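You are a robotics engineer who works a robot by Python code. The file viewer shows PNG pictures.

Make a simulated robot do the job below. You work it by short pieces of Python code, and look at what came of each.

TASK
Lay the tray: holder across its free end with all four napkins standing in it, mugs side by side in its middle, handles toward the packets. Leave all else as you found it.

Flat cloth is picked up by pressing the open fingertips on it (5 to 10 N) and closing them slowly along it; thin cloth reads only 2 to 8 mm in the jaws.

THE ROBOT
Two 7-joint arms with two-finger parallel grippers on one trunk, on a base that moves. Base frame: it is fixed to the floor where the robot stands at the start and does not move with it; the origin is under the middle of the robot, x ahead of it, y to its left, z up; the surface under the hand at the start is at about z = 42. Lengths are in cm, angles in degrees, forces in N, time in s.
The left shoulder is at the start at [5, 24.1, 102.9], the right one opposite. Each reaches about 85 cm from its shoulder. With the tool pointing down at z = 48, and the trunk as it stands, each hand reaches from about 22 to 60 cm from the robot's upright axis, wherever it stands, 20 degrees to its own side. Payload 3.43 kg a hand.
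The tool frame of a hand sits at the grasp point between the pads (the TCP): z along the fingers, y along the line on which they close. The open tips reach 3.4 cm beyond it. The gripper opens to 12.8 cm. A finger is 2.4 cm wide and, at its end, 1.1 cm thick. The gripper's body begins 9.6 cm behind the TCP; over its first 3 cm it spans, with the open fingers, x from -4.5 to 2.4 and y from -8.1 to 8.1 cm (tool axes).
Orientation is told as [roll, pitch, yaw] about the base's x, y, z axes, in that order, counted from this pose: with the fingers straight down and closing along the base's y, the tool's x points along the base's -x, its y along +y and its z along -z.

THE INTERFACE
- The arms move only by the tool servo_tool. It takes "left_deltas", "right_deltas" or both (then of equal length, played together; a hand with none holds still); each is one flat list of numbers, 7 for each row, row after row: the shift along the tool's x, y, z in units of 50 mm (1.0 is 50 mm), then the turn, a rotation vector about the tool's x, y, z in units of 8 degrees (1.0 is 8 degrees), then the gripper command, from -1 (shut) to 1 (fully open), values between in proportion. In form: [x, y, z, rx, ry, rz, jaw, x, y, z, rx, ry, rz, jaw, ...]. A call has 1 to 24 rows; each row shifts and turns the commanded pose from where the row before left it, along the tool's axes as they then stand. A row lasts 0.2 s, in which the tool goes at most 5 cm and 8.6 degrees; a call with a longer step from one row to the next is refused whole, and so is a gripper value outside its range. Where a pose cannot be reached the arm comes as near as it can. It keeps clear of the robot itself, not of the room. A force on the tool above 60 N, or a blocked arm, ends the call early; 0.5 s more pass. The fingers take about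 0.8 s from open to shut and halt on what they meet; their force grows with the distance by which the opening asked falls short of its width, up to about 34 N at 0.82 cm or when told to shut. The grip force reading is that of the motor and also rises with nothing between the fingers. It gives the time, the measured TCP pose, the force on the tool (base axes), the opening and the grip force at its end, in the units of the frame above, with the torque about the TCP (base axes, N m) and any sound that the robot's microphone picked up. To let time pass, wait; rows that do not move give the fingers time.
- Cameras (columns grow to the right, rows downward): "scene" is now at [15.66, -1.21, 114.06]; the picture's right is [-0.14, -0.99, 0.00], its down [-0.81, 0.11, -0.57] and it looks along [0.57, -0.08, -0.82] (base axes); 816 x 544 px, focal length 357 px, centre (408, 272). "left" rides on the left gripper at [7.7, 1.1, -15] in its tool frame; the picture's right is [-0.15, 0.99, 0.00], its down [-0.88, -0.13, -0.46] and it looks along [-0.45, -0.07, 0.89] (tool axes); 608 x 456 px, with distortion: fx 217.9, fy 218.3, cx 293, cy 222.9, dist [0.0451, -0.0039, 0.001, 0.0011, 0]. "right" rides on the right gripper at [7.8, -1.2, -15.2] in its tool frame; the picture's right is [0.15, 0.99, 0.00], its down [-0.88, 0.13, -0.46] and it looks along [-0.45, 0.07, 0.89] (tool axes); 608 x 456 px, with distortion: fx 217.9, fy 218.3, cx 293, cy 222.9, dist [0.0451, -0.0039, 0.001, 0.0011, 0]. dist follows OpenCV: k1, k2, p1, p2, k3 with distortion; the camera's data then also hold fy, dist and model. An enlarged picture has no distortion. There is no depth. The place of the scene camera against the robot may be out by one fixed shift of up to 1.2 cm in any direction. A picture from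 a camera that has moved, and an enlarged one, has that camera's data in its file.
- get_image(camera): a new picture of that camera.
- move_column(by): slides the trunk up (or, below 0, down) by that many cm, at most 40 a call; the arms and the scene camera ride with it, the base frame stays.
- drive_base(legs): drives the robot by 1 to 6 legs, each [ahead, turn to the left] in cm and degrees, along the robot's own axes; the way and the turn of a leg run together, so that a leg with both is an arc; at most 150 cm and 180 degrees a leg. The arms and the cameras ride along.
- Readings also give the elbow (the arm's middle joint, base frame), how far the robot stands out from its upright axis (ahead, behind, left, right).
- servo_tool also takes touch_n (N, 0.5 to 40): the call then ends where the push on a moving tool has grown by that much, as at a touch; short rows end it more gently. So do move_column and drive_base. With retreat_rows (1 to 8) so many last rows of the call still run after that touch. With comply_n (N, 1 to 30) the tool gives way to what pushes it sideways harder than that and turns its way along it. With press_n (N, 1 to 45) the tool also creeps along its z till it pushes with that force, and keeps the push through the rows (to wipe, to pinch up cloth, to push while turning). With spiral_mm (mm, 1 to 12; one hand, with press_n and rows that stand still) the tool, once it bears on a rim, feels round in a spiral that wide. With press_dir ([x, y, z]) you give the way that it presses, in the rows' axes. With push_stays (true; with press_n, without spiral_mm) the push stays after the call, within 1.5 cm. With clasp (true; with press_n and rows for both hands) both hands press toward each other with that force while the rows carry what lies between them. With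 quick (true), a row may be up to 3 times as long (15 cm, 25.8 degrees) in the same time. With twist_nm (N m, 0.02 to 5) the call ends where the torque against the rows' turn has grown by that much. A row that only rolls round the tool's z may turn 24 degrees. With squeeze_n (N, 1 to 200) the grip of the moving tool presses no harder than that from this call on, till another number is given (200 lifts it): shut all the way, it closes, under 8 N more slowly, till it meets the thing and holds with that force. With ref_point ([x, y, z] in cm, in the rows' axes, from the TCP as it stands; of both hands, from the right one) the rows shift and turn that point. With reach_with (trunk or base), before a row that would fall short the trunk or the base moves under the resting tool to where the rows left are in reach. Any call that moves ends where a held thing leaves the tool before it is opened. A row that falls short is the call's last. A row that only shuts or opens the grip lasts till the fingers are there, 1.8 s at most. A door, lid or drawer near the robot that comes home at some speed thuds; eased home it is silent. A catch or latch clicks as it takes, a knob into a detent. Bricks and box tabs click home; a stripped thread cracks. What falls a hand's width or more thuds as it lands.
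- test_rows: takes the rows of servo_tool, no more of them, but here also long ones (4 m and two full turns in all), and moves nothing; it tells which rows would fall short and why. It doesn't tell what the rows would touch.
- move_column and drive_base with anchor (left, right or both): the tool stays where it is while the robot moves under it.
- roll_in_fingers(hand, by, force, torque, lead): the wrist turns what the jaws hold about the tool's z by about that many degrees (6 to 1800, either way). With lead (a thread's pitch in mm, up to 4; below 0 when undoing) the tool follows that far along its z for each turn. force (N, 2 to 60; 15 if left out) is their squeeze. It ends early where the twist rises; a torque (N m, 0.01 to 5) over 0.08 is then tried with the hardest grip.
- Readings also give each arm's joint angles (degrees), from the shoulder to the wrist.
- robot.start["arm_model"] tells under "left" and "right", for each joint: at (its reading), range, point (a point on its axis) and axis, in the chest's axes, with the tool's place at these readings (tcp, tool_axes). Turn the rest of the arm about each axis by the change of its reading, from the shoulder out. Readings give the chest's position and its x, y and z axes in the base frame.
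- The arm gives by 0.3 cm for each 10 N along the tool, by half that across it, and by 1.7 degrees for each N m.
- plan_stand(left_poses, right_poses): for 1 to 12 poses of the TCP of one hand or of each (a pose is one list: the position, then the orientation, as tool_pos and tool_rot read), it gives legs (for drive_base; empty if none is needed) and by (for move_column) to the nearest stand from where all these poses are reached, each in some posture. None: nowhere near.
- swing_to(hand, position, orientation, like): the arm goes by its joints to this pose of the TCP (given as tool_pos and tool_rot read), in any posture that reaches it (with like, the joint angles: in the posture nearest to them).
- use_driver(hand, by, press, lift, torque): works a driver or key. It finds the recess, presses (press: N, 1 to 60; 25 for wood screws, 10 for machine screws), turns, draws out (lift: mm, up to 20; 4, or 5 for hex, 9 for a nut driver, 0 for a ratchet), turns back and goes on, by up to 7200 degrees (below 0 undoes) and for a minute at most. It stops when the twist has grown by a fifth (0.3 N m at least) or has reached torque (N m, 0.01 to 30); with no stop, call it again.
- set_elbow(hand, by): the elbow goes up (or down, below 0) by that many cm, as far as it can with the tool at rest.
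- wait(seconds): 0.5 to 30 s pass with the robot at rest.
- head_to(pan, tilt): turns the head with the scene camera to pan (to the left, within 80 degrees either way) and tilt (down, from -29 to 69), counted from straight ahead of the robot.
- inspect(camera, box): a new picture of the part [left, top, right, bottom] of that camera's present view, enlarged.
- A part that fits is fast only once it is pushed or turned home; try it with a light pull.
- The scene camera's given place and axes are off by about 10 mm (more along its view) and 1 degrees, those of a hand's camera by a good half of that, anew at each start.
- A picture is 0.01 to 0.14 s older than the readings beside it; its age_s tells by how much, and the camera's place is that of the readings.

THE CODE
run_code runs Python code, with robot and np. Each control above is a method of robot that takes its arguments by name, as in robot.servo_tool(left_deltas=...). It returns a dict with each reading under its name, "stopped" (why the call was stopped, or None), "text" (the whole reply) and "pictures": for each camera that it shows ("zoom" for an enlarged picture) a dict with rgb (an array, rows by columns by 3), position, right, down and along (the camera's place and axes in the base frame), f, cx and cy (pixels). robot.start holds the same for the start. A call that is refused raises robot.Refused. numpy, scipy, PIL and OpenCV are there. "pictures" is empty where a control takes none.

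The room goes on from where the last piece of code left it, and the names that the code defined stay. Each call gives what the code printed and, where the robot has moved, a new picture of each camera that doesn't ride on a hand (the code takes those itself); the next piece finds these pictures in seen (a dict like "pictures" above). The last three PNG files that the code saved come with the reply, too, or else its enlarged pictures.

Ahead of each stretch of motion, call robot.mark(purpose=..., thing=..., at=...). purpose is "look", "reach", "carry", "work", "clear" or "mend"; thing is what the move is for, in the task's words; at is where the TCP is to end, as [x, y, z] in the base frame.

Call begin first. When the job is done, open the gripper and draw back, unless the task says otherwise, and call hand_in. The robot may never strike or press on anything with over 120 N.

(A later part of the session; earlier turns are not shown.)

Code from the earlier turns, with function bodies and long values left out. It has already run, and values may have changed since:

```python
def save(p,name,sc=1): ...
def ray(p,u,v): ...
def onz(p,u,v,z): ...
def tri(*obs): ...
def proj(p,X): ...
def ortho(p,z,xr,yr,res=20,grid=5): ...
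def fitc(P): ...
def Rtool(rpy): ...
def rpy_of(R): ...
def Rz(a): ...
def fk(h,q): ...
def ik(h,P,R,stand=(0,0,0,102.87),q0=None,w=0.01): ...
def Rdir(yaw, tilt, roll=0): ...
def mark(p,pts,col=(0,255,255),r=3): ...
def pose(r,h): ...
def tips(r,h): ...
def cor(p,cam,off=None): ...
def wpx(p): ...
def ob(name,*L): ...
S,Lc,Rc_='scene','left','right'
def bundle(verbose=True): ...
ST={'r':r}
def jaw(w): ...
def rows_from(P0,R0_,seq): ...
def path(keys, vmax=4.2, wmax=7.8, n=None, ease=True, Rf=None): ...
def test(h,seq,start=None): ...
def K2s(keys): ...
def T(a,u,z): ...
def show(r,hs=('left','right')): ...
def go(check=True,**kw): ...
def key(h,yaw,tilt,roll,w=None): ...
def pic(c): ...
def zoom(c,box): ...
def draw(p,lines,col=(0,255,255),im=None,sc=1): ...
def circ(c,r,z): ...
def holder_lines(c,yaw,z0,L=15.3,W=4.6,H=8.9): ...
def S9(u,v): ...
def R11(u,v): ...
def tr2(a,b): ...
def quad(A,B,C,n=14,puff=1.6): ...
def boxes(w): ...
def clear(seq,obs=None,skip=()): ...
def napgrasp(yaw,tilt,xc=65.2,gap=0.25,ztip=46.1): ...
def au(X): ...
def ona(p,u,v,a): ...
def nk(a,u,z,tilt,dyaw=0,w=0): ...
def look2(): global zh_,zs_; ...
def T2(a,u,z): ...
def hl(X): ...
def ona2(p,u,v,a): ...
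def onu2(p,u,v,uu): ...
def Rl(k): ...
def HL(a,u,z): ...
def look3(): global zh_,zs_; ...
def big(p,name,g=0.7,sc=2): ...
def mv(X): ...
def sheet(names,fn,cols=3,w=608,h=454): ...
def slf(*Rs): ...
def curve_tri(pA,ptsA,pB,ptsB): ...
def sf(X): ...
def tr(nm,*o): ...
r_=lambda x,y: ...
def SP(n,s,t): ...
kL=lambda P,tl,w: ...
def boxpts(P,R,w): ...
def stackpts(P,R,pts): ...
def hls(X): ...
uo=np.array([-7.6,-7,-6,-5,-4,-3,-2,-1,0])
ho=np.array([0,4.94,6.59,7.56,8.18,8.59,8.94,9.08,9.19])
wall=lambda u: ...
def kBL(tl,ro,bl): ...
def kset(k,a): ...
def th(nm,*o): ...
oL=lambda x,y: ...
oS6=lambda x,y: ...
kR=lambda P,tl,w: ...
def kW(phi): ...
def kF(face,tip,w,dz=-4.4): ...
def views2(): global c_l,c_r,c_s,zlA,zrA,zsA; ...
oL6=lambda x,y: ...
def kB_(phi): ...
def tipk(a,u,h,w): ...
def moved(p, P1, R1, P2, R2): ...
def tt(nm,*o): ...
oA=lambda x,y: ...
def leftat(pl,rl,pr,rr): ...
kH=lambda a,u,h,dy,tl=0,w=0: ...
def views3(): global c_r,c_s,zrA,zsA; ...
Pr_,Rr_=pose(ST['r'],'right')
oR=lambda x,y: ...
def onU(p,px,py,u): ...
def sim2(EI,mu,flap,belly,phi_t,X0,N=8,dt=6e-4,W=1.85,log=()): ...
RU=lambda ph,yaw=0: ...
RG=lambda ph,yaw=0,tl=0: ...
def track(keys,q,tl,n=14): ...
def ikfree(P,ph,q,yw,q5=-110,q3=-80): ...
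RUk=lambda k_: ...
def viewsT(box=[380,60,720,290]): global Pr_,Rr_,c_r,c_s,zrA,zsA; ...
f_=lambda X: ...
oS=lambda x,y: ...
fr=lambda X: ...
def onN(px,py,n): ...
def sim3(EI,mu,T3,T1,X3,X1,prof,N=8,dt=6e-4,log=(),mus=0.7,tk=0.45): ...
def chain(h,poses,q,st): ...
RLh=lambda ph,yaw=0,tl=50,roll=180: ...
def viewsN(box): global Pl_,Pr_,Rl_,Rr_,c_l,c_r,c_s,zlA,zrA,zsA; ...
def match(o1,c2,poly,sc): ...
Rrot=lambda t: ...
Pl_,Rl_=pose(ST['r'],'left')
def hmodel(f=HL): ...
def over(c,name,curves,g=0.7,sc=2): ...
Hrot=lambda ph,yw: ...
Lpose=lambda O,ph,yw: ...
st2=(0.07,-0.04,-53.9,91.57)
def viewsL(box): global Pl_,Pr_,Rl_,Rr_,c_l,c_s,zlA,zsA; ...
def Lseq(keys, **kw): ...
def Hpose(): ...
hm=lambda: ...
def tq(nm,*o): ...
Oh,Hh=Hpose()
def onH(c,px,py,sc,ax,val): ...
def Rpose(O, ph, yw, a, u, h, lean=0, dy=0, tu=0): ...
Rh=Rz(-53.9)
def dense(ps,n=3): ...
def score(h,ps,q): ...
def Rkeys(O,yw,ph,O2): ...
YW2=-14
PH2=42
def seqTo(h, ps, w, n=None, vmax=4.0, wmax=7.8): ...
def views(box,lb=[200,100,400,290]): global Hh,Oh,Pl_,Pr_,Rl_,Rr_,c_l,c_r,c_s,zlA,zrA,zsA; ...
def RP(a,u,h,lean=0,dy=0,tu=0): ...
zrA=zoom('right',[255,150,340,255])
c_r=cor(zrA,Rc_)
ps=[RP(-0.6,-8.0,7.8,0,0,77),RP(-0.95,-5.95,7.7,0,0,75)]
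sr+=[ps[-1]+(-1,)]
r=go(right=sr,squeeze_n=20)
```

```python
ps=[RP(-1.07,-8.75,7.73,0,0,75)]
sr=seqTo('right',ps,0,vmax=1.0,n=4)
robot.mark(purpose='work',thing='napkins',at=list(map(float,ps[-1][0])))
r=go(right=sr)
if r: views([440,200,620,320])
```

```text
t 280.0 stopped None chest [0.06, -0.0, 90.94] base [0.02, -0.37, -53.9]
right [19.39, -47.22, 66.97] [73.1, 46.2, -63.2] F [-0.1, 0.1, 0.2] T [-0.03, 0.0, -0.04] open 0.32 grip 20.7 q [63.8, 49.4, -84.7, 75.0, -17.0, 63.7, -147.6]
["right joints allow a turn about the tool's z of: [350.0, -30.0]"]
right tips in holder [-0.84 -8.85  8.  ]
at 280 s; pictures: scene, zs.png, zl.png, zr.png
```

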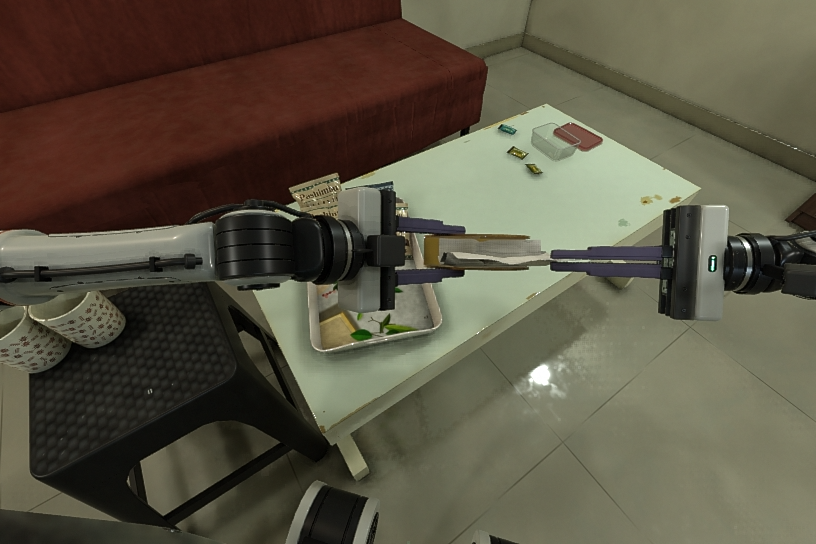

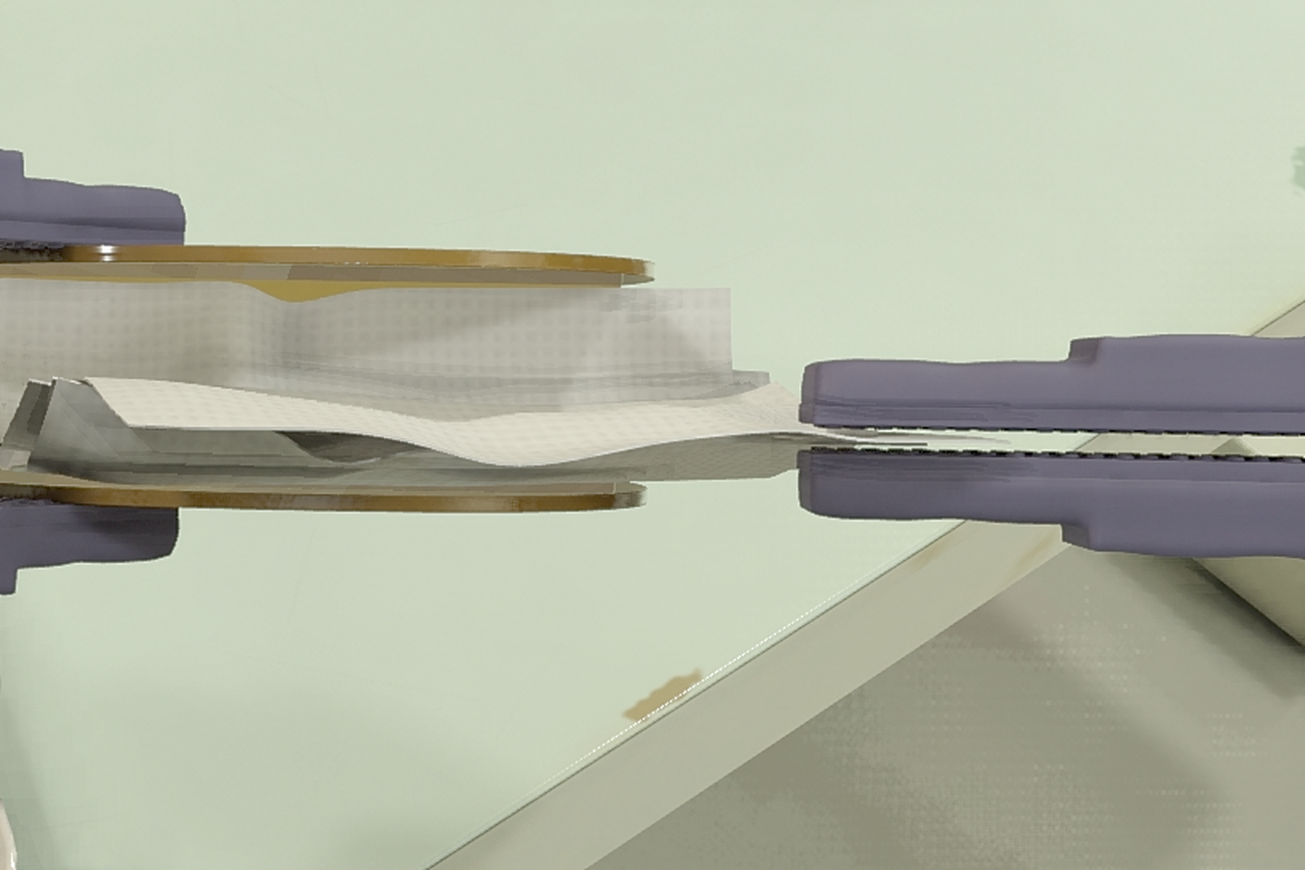

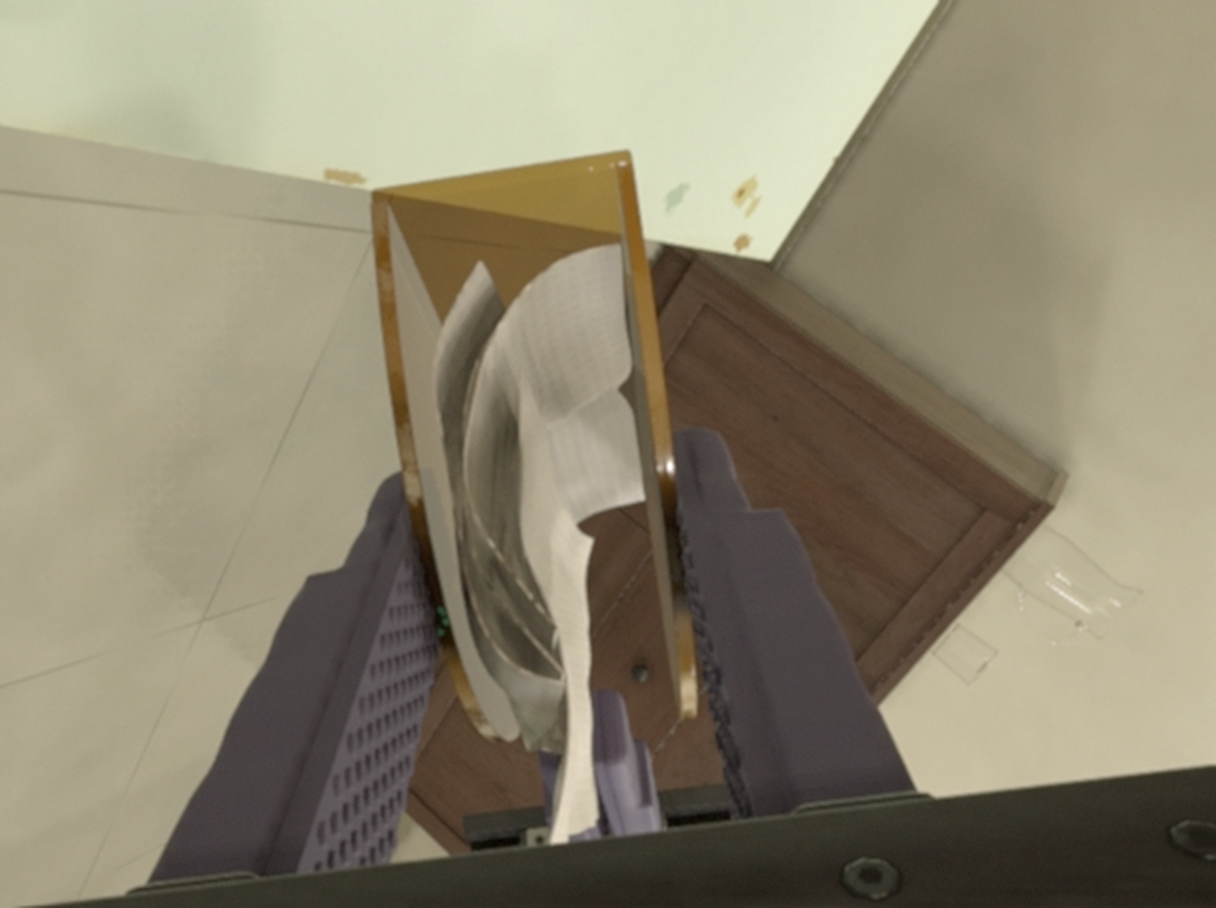

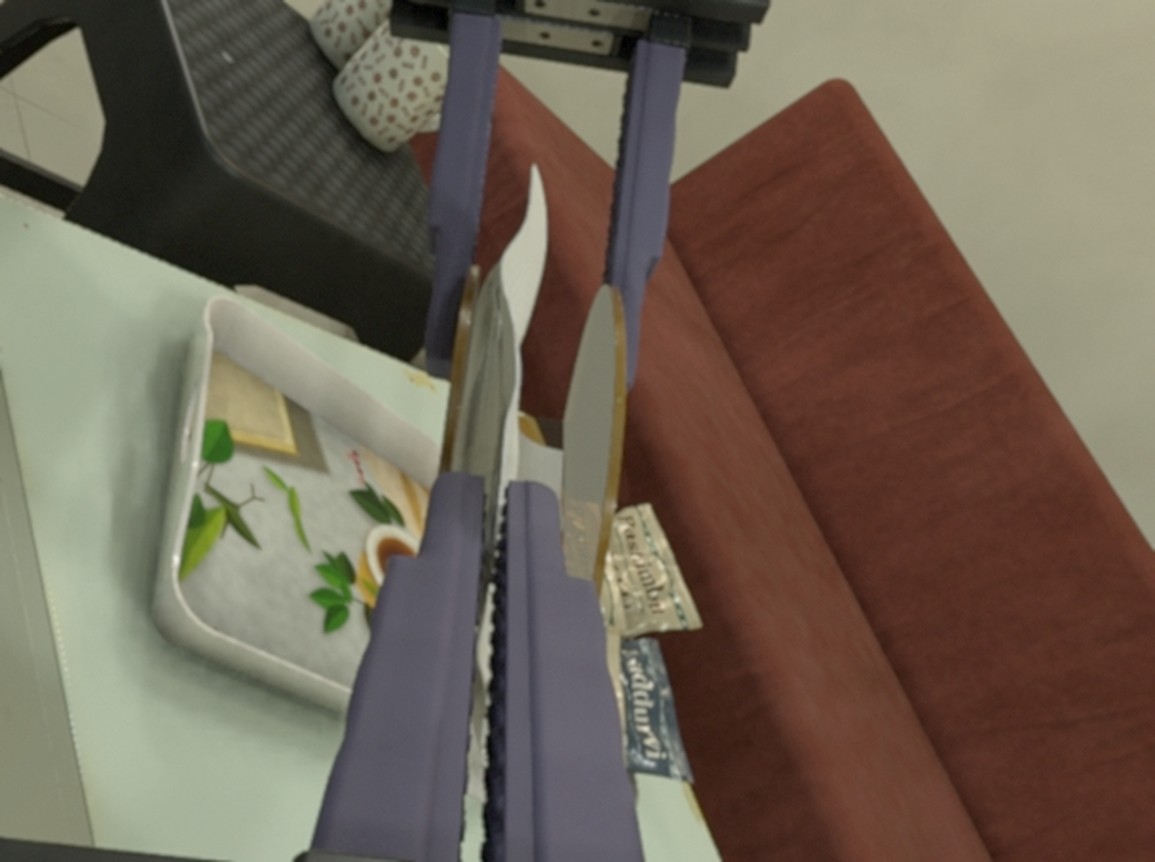

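```python
ps=[RP(-1.15,-7.5,5.4,0,0,85)]
sr=[(Pr_,Rr_,jaw(2.6))]*3+seqTo('right',ps,2.6,vmax=1.2,n=3)+[ps[-1]+(-1,)]
robot.mark(purpose='reach',thing='napkins',at=list(map(float,ps[-1][0])))
r=go(right=sr,squeeze_n=20)
if r: views([440,200,620,320])
```

```text
t 284.1 stopped None chest [0.06, -0.0, 90.94] base [0.02, -0.37, -53.9]
right [21.65, -47.51, 64.15] [83.7, 48.2, -48.5] F [-0.2, 0.2, 0.1] T [-0.01, -0.01, 0.01] open 0.41 grip 21.6 q [60.6, 34.1, -83.0, 49.9, -14.0, 82.1, -154.2]
["right joints allow a turn about the tool's z of: [350.0, -20.0]"]
right tips in holder [-1.31 -7.48  5.22]
at 284 s; pictures: scene, zs.png, zl.png, zr.png
```

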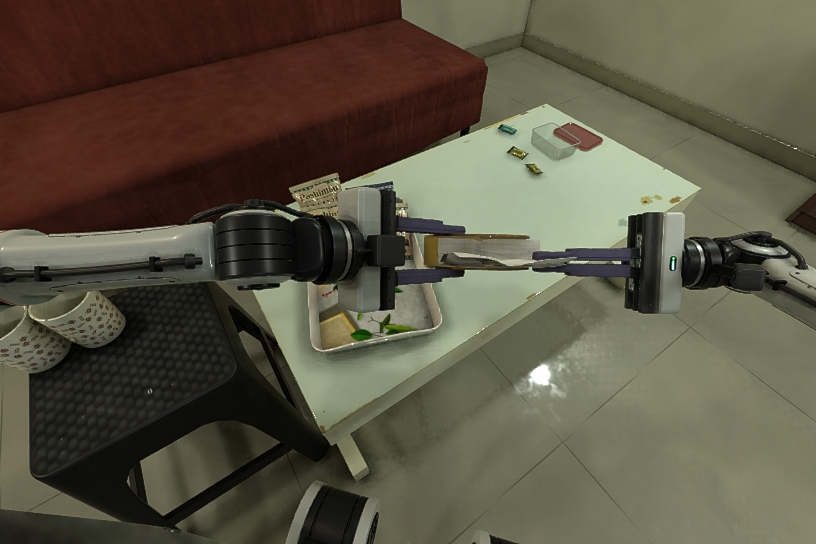

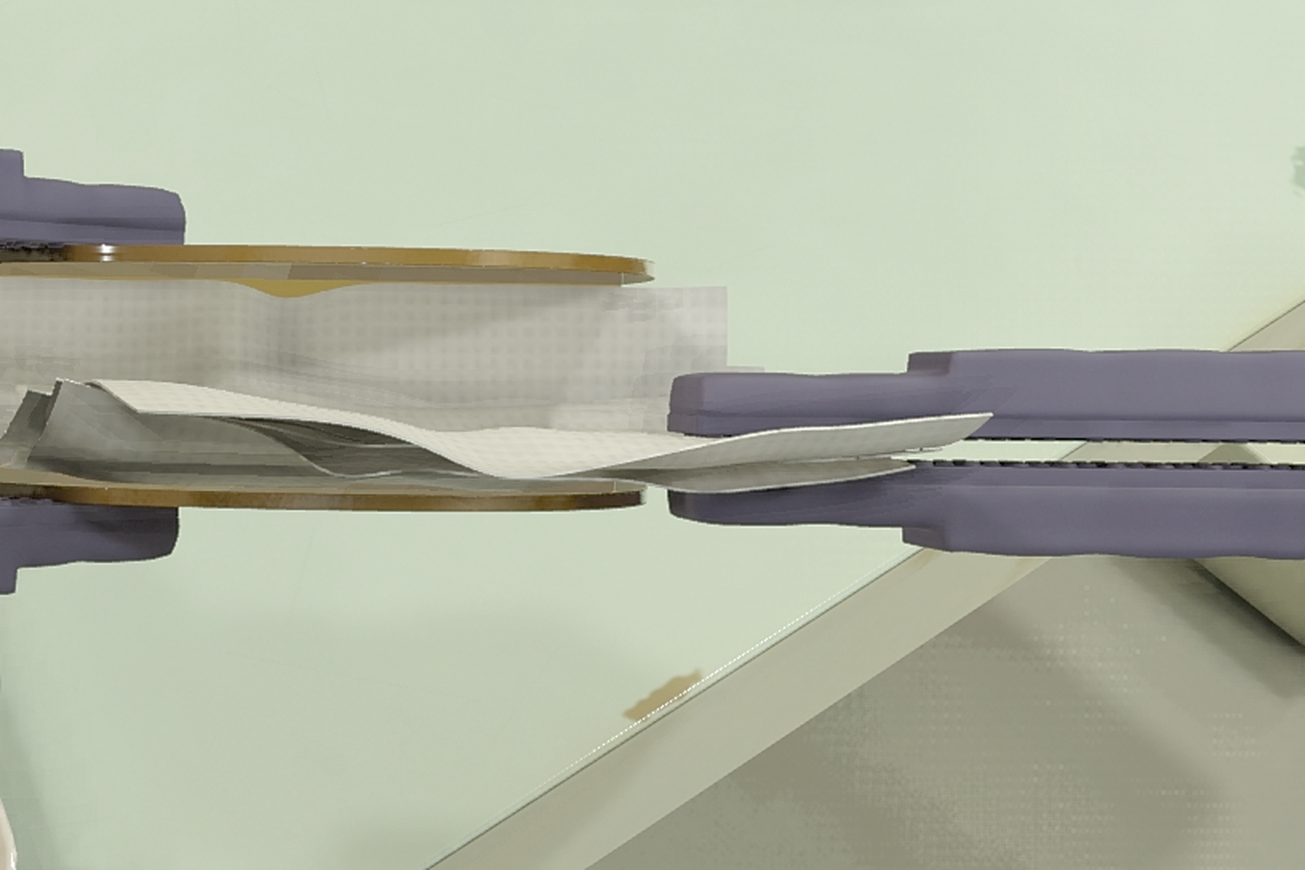

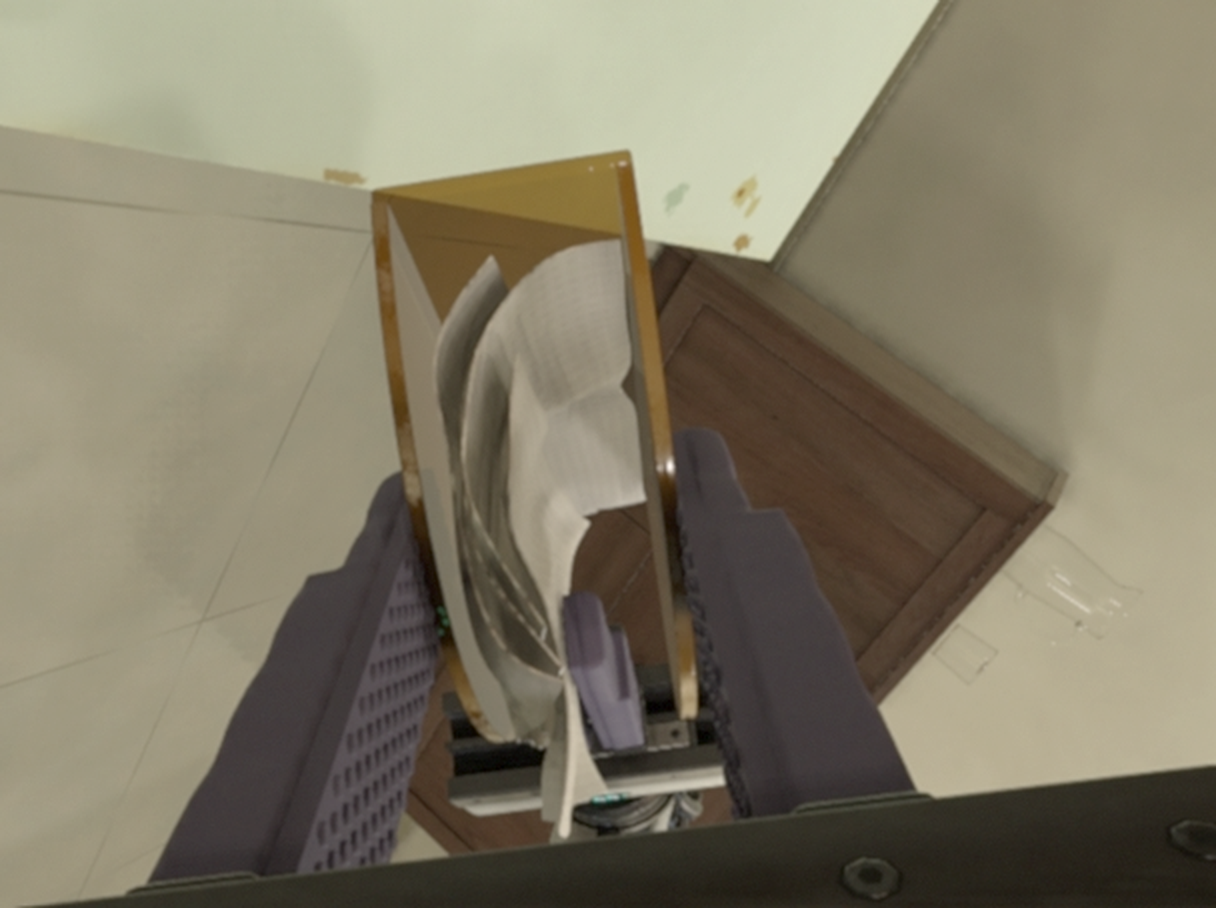

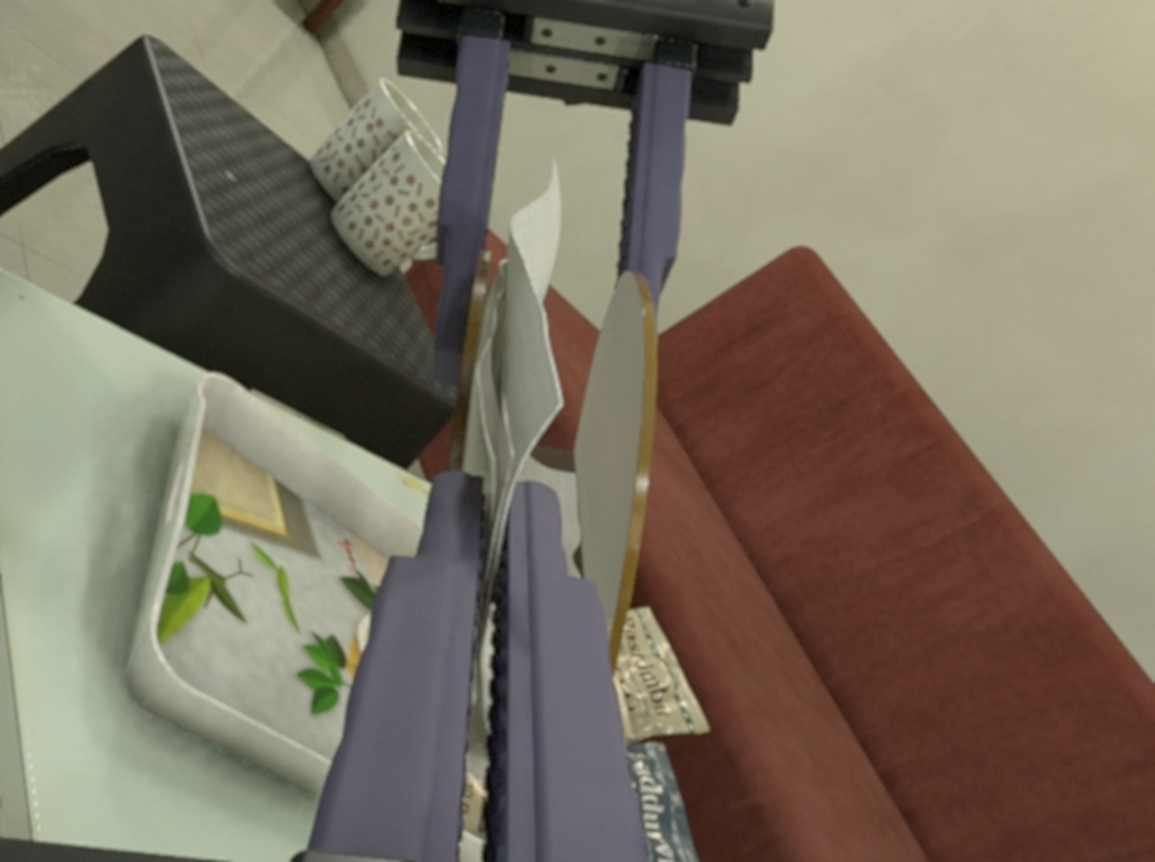

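```python
O3=Rh@np.array([47,1,53.]); YW3=-10; PH3=6
n=17; w_=np.ones(n); w_[0]=0.4; w_[1]=0.8; w_[-1]=0.35; w_[-2]=0.7; ts=np.cumsum(w_)/w_.sum()
sl=[];sr=[]
Oc=Oh.copy()
for t in ts:
    th_=90*np.clip(t,0,1); c_,s_=np.cos(np.radians(th_)),np.sin(np.radians(th_))
    ht=0.75+12.7*s_+6.3*c_-1.85*max(0,1-t*5); ut=np.interp(th_,[0,30,50,65,78,90],[-7.48,-7.3,-6.0,-4.2,-1.9,0.5])
    u2=np.clip((t-0.1)/0.9,0,1); u2=u2*u2*(3-2*u2)
    O=Oc+(O3-Oc)*u2; ph=PH2+(PH3-PH2)*u2; yw=YW2+(YW3-YW2)*u2
    sl.append(Lpose(O,ph,yw)+(-1,)); sr.append(Rpose(O,ph,yw,-1.3+0.3*t,ut,ht,0,0,85-th_)+(-1,))
rr=np.array(rows_from(Pr_,Rr_,sr)).reshape(-1,7); print((np.linalg.norm(rr[:,3:6],axis=1)*8).round(1),(np.linalg.norm(rr[:,:3],axis=1)*5).round(1))
print(clear(sl,skip=('holder',)),clear(sr,skip=('holder',)))
chain('right',[(a_,b_) for a_,b_,_ in sr[::2]],np.array(ST['r']['right_joint angles']),st2)
from scipy.spatial import cKDTree
print('hands apart',min(cKDTree(boxpts(*l_[:2],4.5)).query(boxpts(*r_[:2],0.4))[0].min() for l_,r_ in zip(sl,sr)))
print(robot.test_rows(left_deltas=rows_from(Pl_,Rl_,sl),right_deltas=rows_from(Pr_,Rr_,sr))['text'])
```

```text
[2.1 4.7 5.9 5.9 6.1 6.4 6.6 6.8 6.9 7.  6.9 6.8 6.6 6.3 6.1 4.2 2.1] [0.8 1.8 2.1 1.9 1.2 1.  1.  0.9 0.8 1.1 1.2 1.3 1.6 1.6 1.7 1.2 0.6]
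{'packets': (24.2, 'tip+1', 16), 'rim': (10.12, 'tip+1', 16), 'table': (14.84, 'tip-1', 16), 'stool': (20.06, 'cam', 16), 'mugs': (31.95, 'cam', 16)} {'packets': (31.95, 'tip+1', 16), 'rim': (19.75, 'tip+1', 16), 'table': (22.07, 'tip-1', 0), 'stool': (40.46, 'tip-1', 16), 'mugs': (52.23, 'cam', 16)}
    [21.0, -47.0, 65.0] [60.0, 38.0, -83.0, 56.0, -14.0, 77.0, -154.0] 0.0 [-17.0, -47.0, 79.0]
    [19.0, -45.0, 68.0] [63.0, 53.0, -85.0, 83.0, -19.0, 57.0, -146.0] 0.0 [-25.0, -47.0, 83.0]
    [18.0, -44.0, 70.0] [73.0, 62.0, -91.0, 102.0, -30.0, 41.0, -128.0] 0.0 [-29.0, -46.0, 87.0]
    [18.0, -42.0, 71.0] [89.0, 63.0, -102.0, 113.0, -51.0, 34.0, -97.0] 0.0 [-29.0, -47.0, 91.0]
    [19.0, -41.0, 72.0] [103.0, 56.0, -110.0, 116.0, -68.0, 38.0, -65.0] 0.0 [-26.0, -48.0, 95.0]
    [21.0, -40.0, 72.0] [111.0, 43.0, -114.0, 114.0, -74.0, 47.0, -47.0] 0.0 [-19.0, -48.0, 100.0]
    [23.0, -38.0, 72.0] [115.0, 27.0, -115.0, 106.0, -73.0, 56.0, -36.0] 0.0 [-11.0, -47.0, 103.0]
    [26.0, -36.0, 70.0] [116.0, 12.0, -116.0, 98.0, -72.0, 64.0, -30.0] 0.0 [-4.0, -44.0, 104.0]
    [27.0, -35.0, 70.0] [116.0, 4.0, -117.0, 94.0, -72.0, 68.0, -26.0] 0.0 [-0.0, -41.0, 104.0]
hands apart 5.8902550474527855
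every row is in reach
at 284 s; pictures: scene
```

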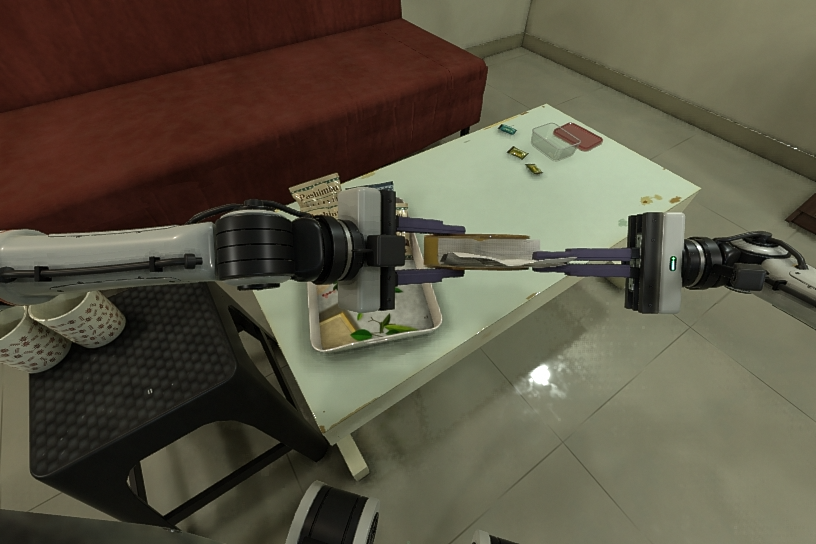

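```python
robot.mark(purpose='carry',thing='napkins',at=list(map(float,sr[-1][0])))
r=go(left=sl,right=sr,check=False)
if r: views([400,215,600,350])
```

```text
t 288.0 stopped None chest [-0.09, -0.06, 90.97] base [0.02, -0.37, -53.9]
left [30.72, -32.62, 60.12] [9.4, -47.3, -133.2] F [-0.7, -0.3, -0.6] T [0.03, 0.0, 0.01] open 4.51 grip 27.6 q [55.7, 52.0, -78.5, 115.6, 69.3, -36.8, -15.1]
right [26.88, -35.14, 69.44] [6.3, -4.9, -127.1] F [0.9, 0.0, -0.7] T [0.0, -0.02, -0.02] open 0.41 grip 20.8 q [119.5, 2.8, -120.1, 93.6, -67.4, 64.7, -28.0]
["left joints allow a turn about the tool's z of: [310.0, -230.0]", "right joints allow a turn about the tool's z of: [170.0, -140.0]"]
right tips in holder [-0.57  0.74 13.14]
at 288 s; pictures: scene, zs.png, zl.png, zr.png
```

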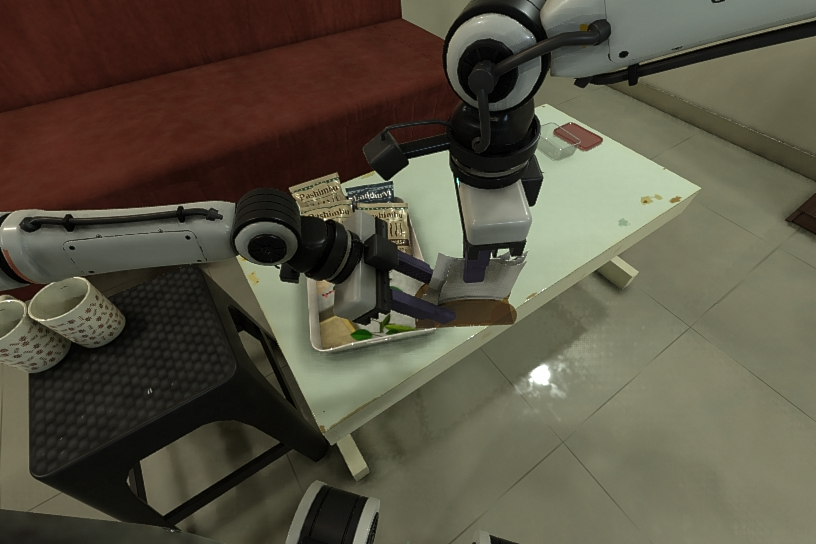

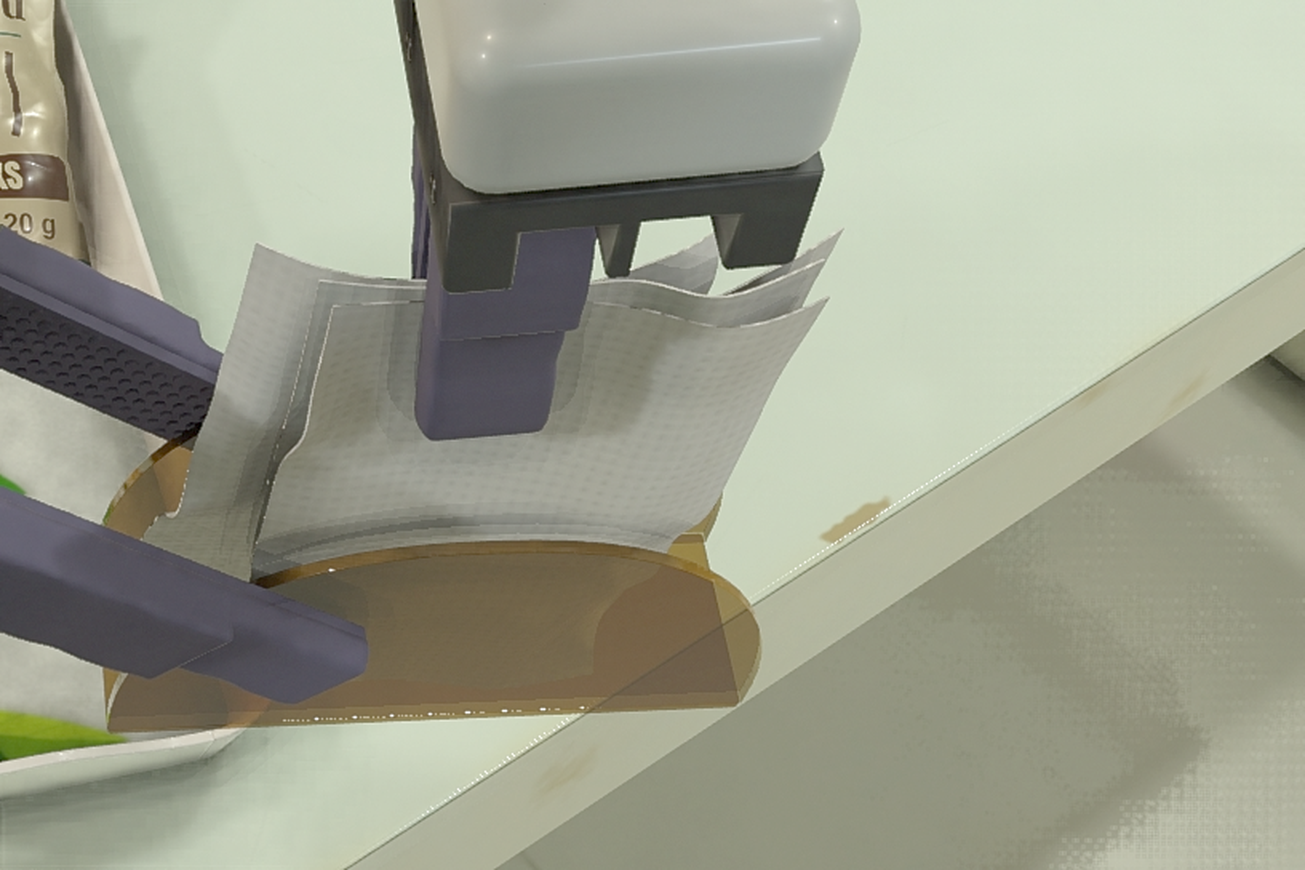

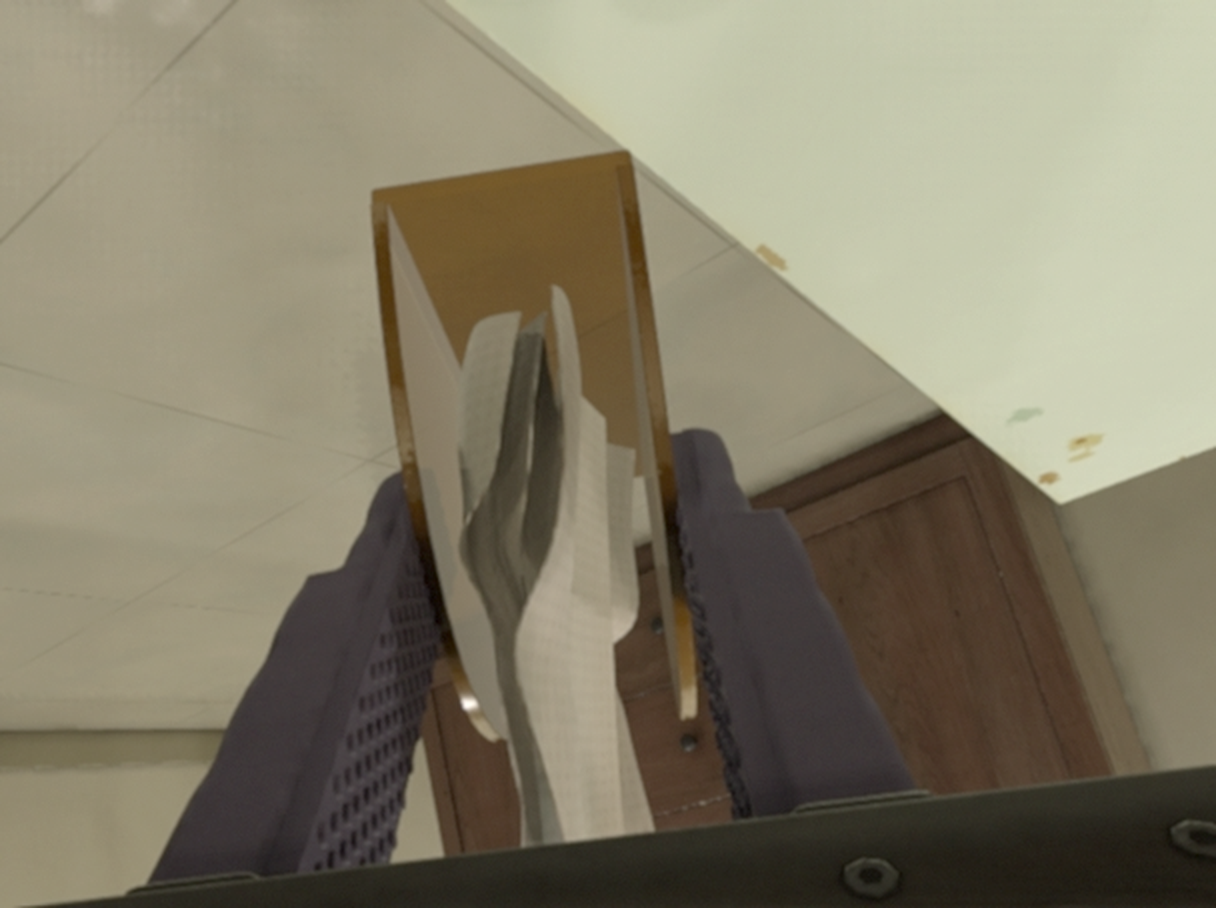

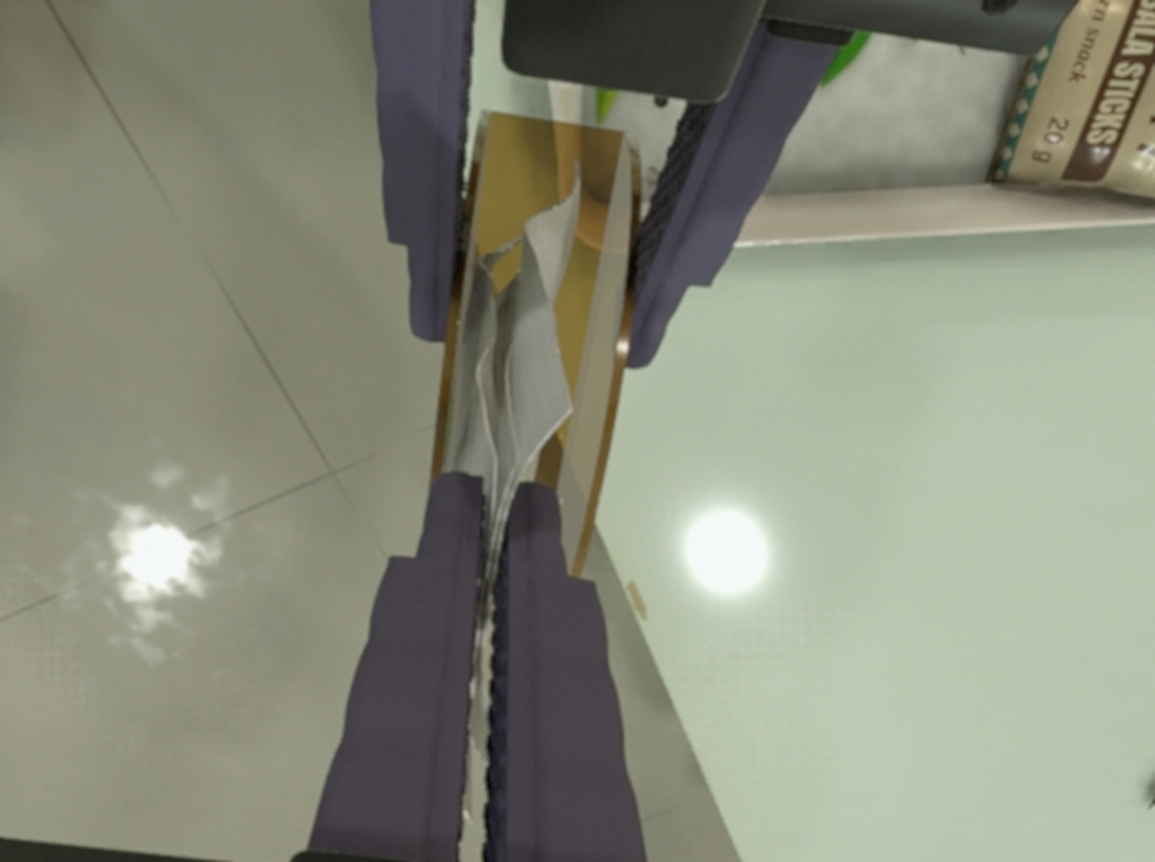

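```python
views([400,215,600,350],[250,140,330,290])
```

```text
right tips in holder [-0.57  0.74 13.14]
at 288 s; pictures: zs.png, zl.png, zr.png
```

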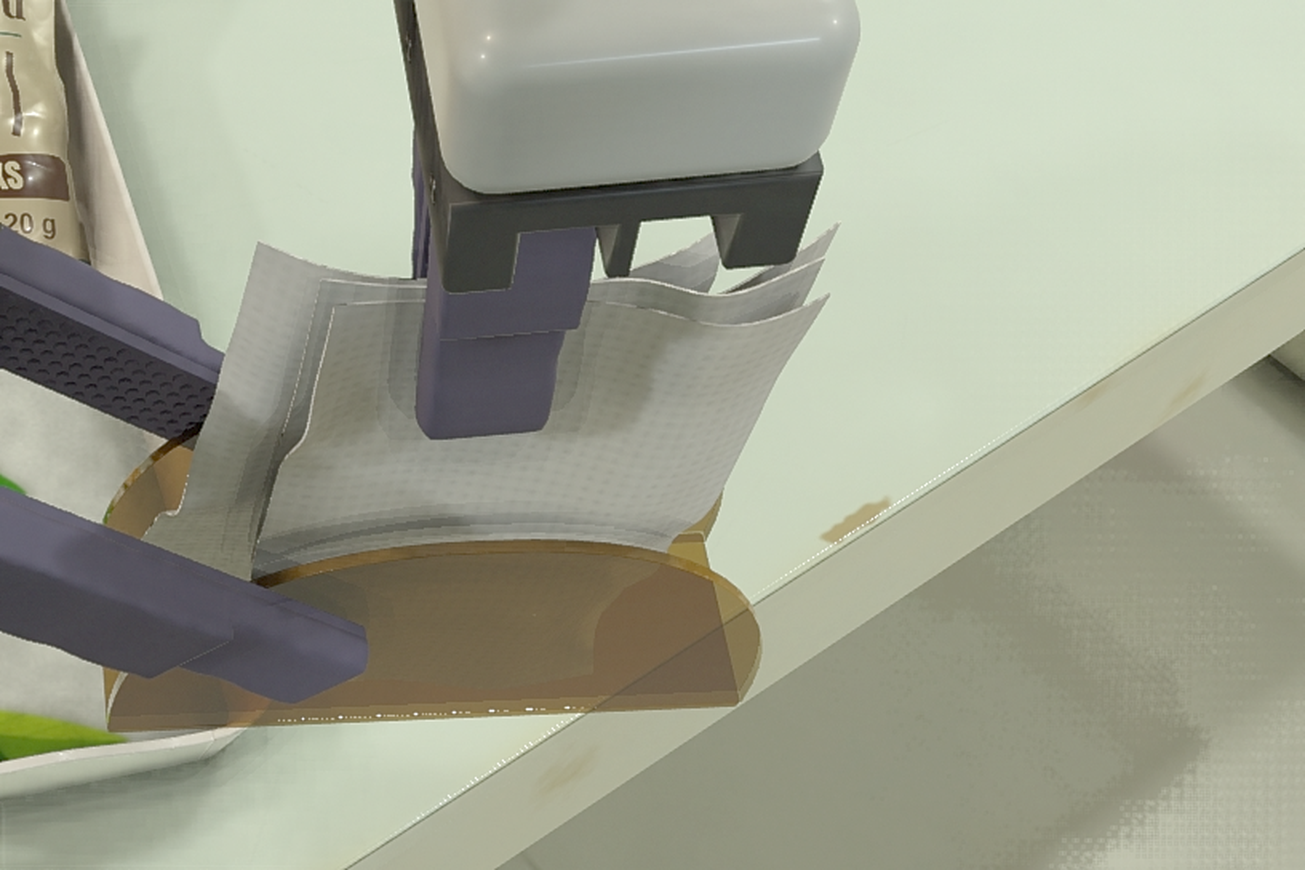

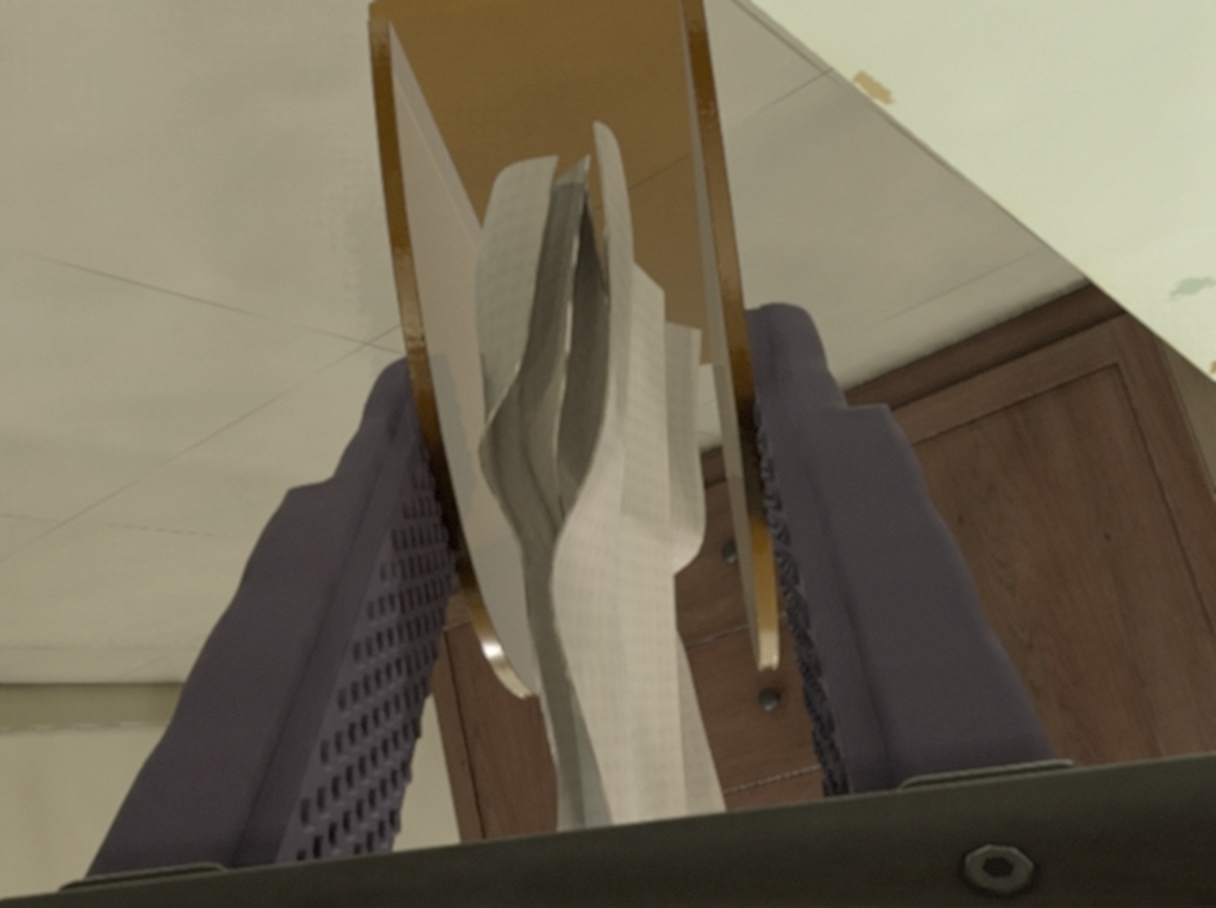

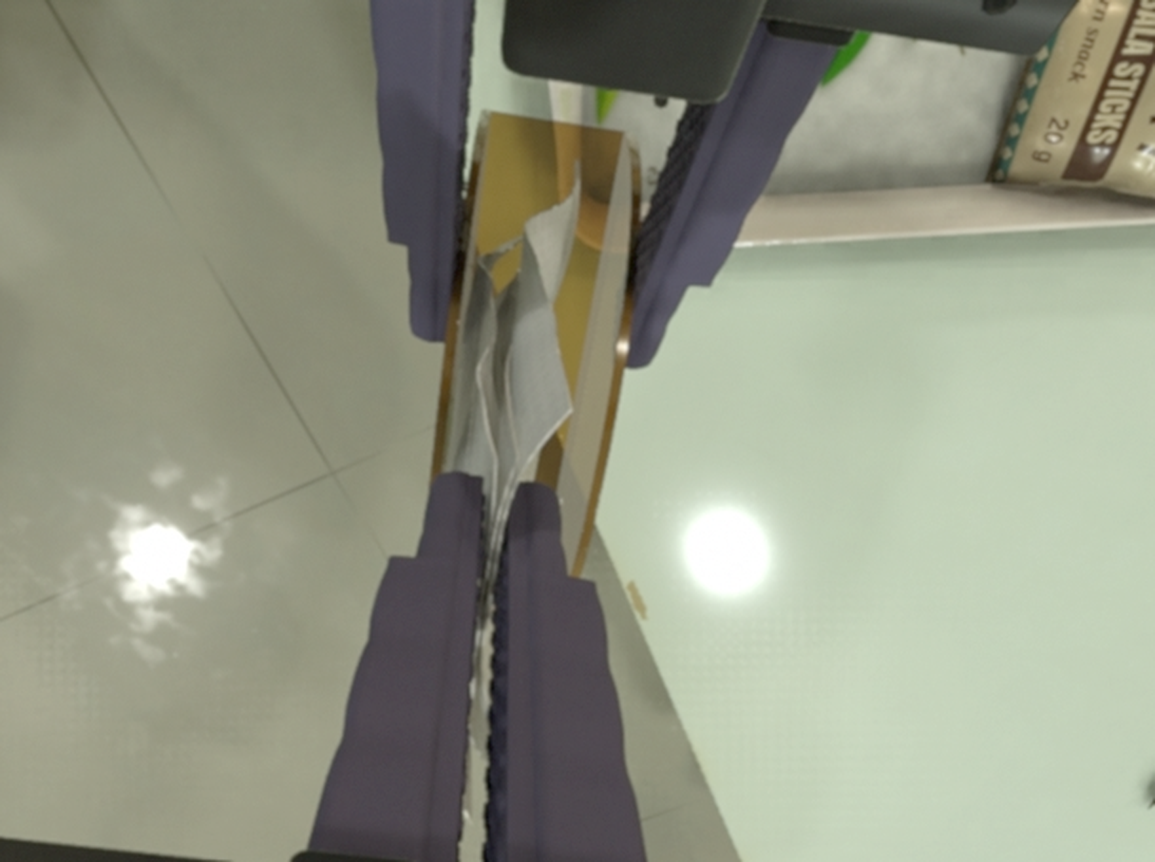

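```python
views([400,215,600,350])
print(ST['r']['text'])
```

```text
right tips in holder [-0.57  0.74 13.14]
t: 288.0
left_tool_pos: [30.72, -32.62, 60.12]
left_tool_rot: [9.4, -47.3, -133.2]
left_ft_force: [-0.7, -0.3, -0.6]
left_torque: [0.03, 0.0, 0.01]
left_opening: 4.51
left_gripper_force: 27.6
left_joint angles: [55.7, 52.0, -78.5, 115.6, 69.3, -36.8, -15.1]
left_elbow: [51.43, 9.73, 79.5]
right_tool_pos: [26.88, -35.14, 69.44]
right_tool_rot: [6.3, -4.9, -127.1]
right_ft_force: [0.9, 0.0, -0.7]
right_torque: [0.0, -0.02, -0.02]
right_opening: 0.41
right_gripper_force: 20.8
right_joint angles: [119.5, 2.8, -120.1, 93.6, -67.4, 64.7, -28.0]
right_elbow: [-0.27, -40.48, 105.31]
left joints allow a turn about the tool's z of: [310.0, -230.0]
right joints allow a turn about the tool's z of: [170.0, -140.0]
trunk travel left (down, up): [-8.0, 32.2]
robot x, y, heading: [0.02, -0.37, -53.9]
stands out: [49.8, 28.0, 53.7, 30.4]
chest position: [-0.09, -0.06, 90.97]
chest axes: [[0.5897, -0.8076, 0.0], [0.8076, 0.5897, 0.0001], [0.0, -0.0001, 1.0]]
head pan, tilt: [14.0, 52.0]
at 288 s; pictures: zs.png, zl.png, zr.png
```

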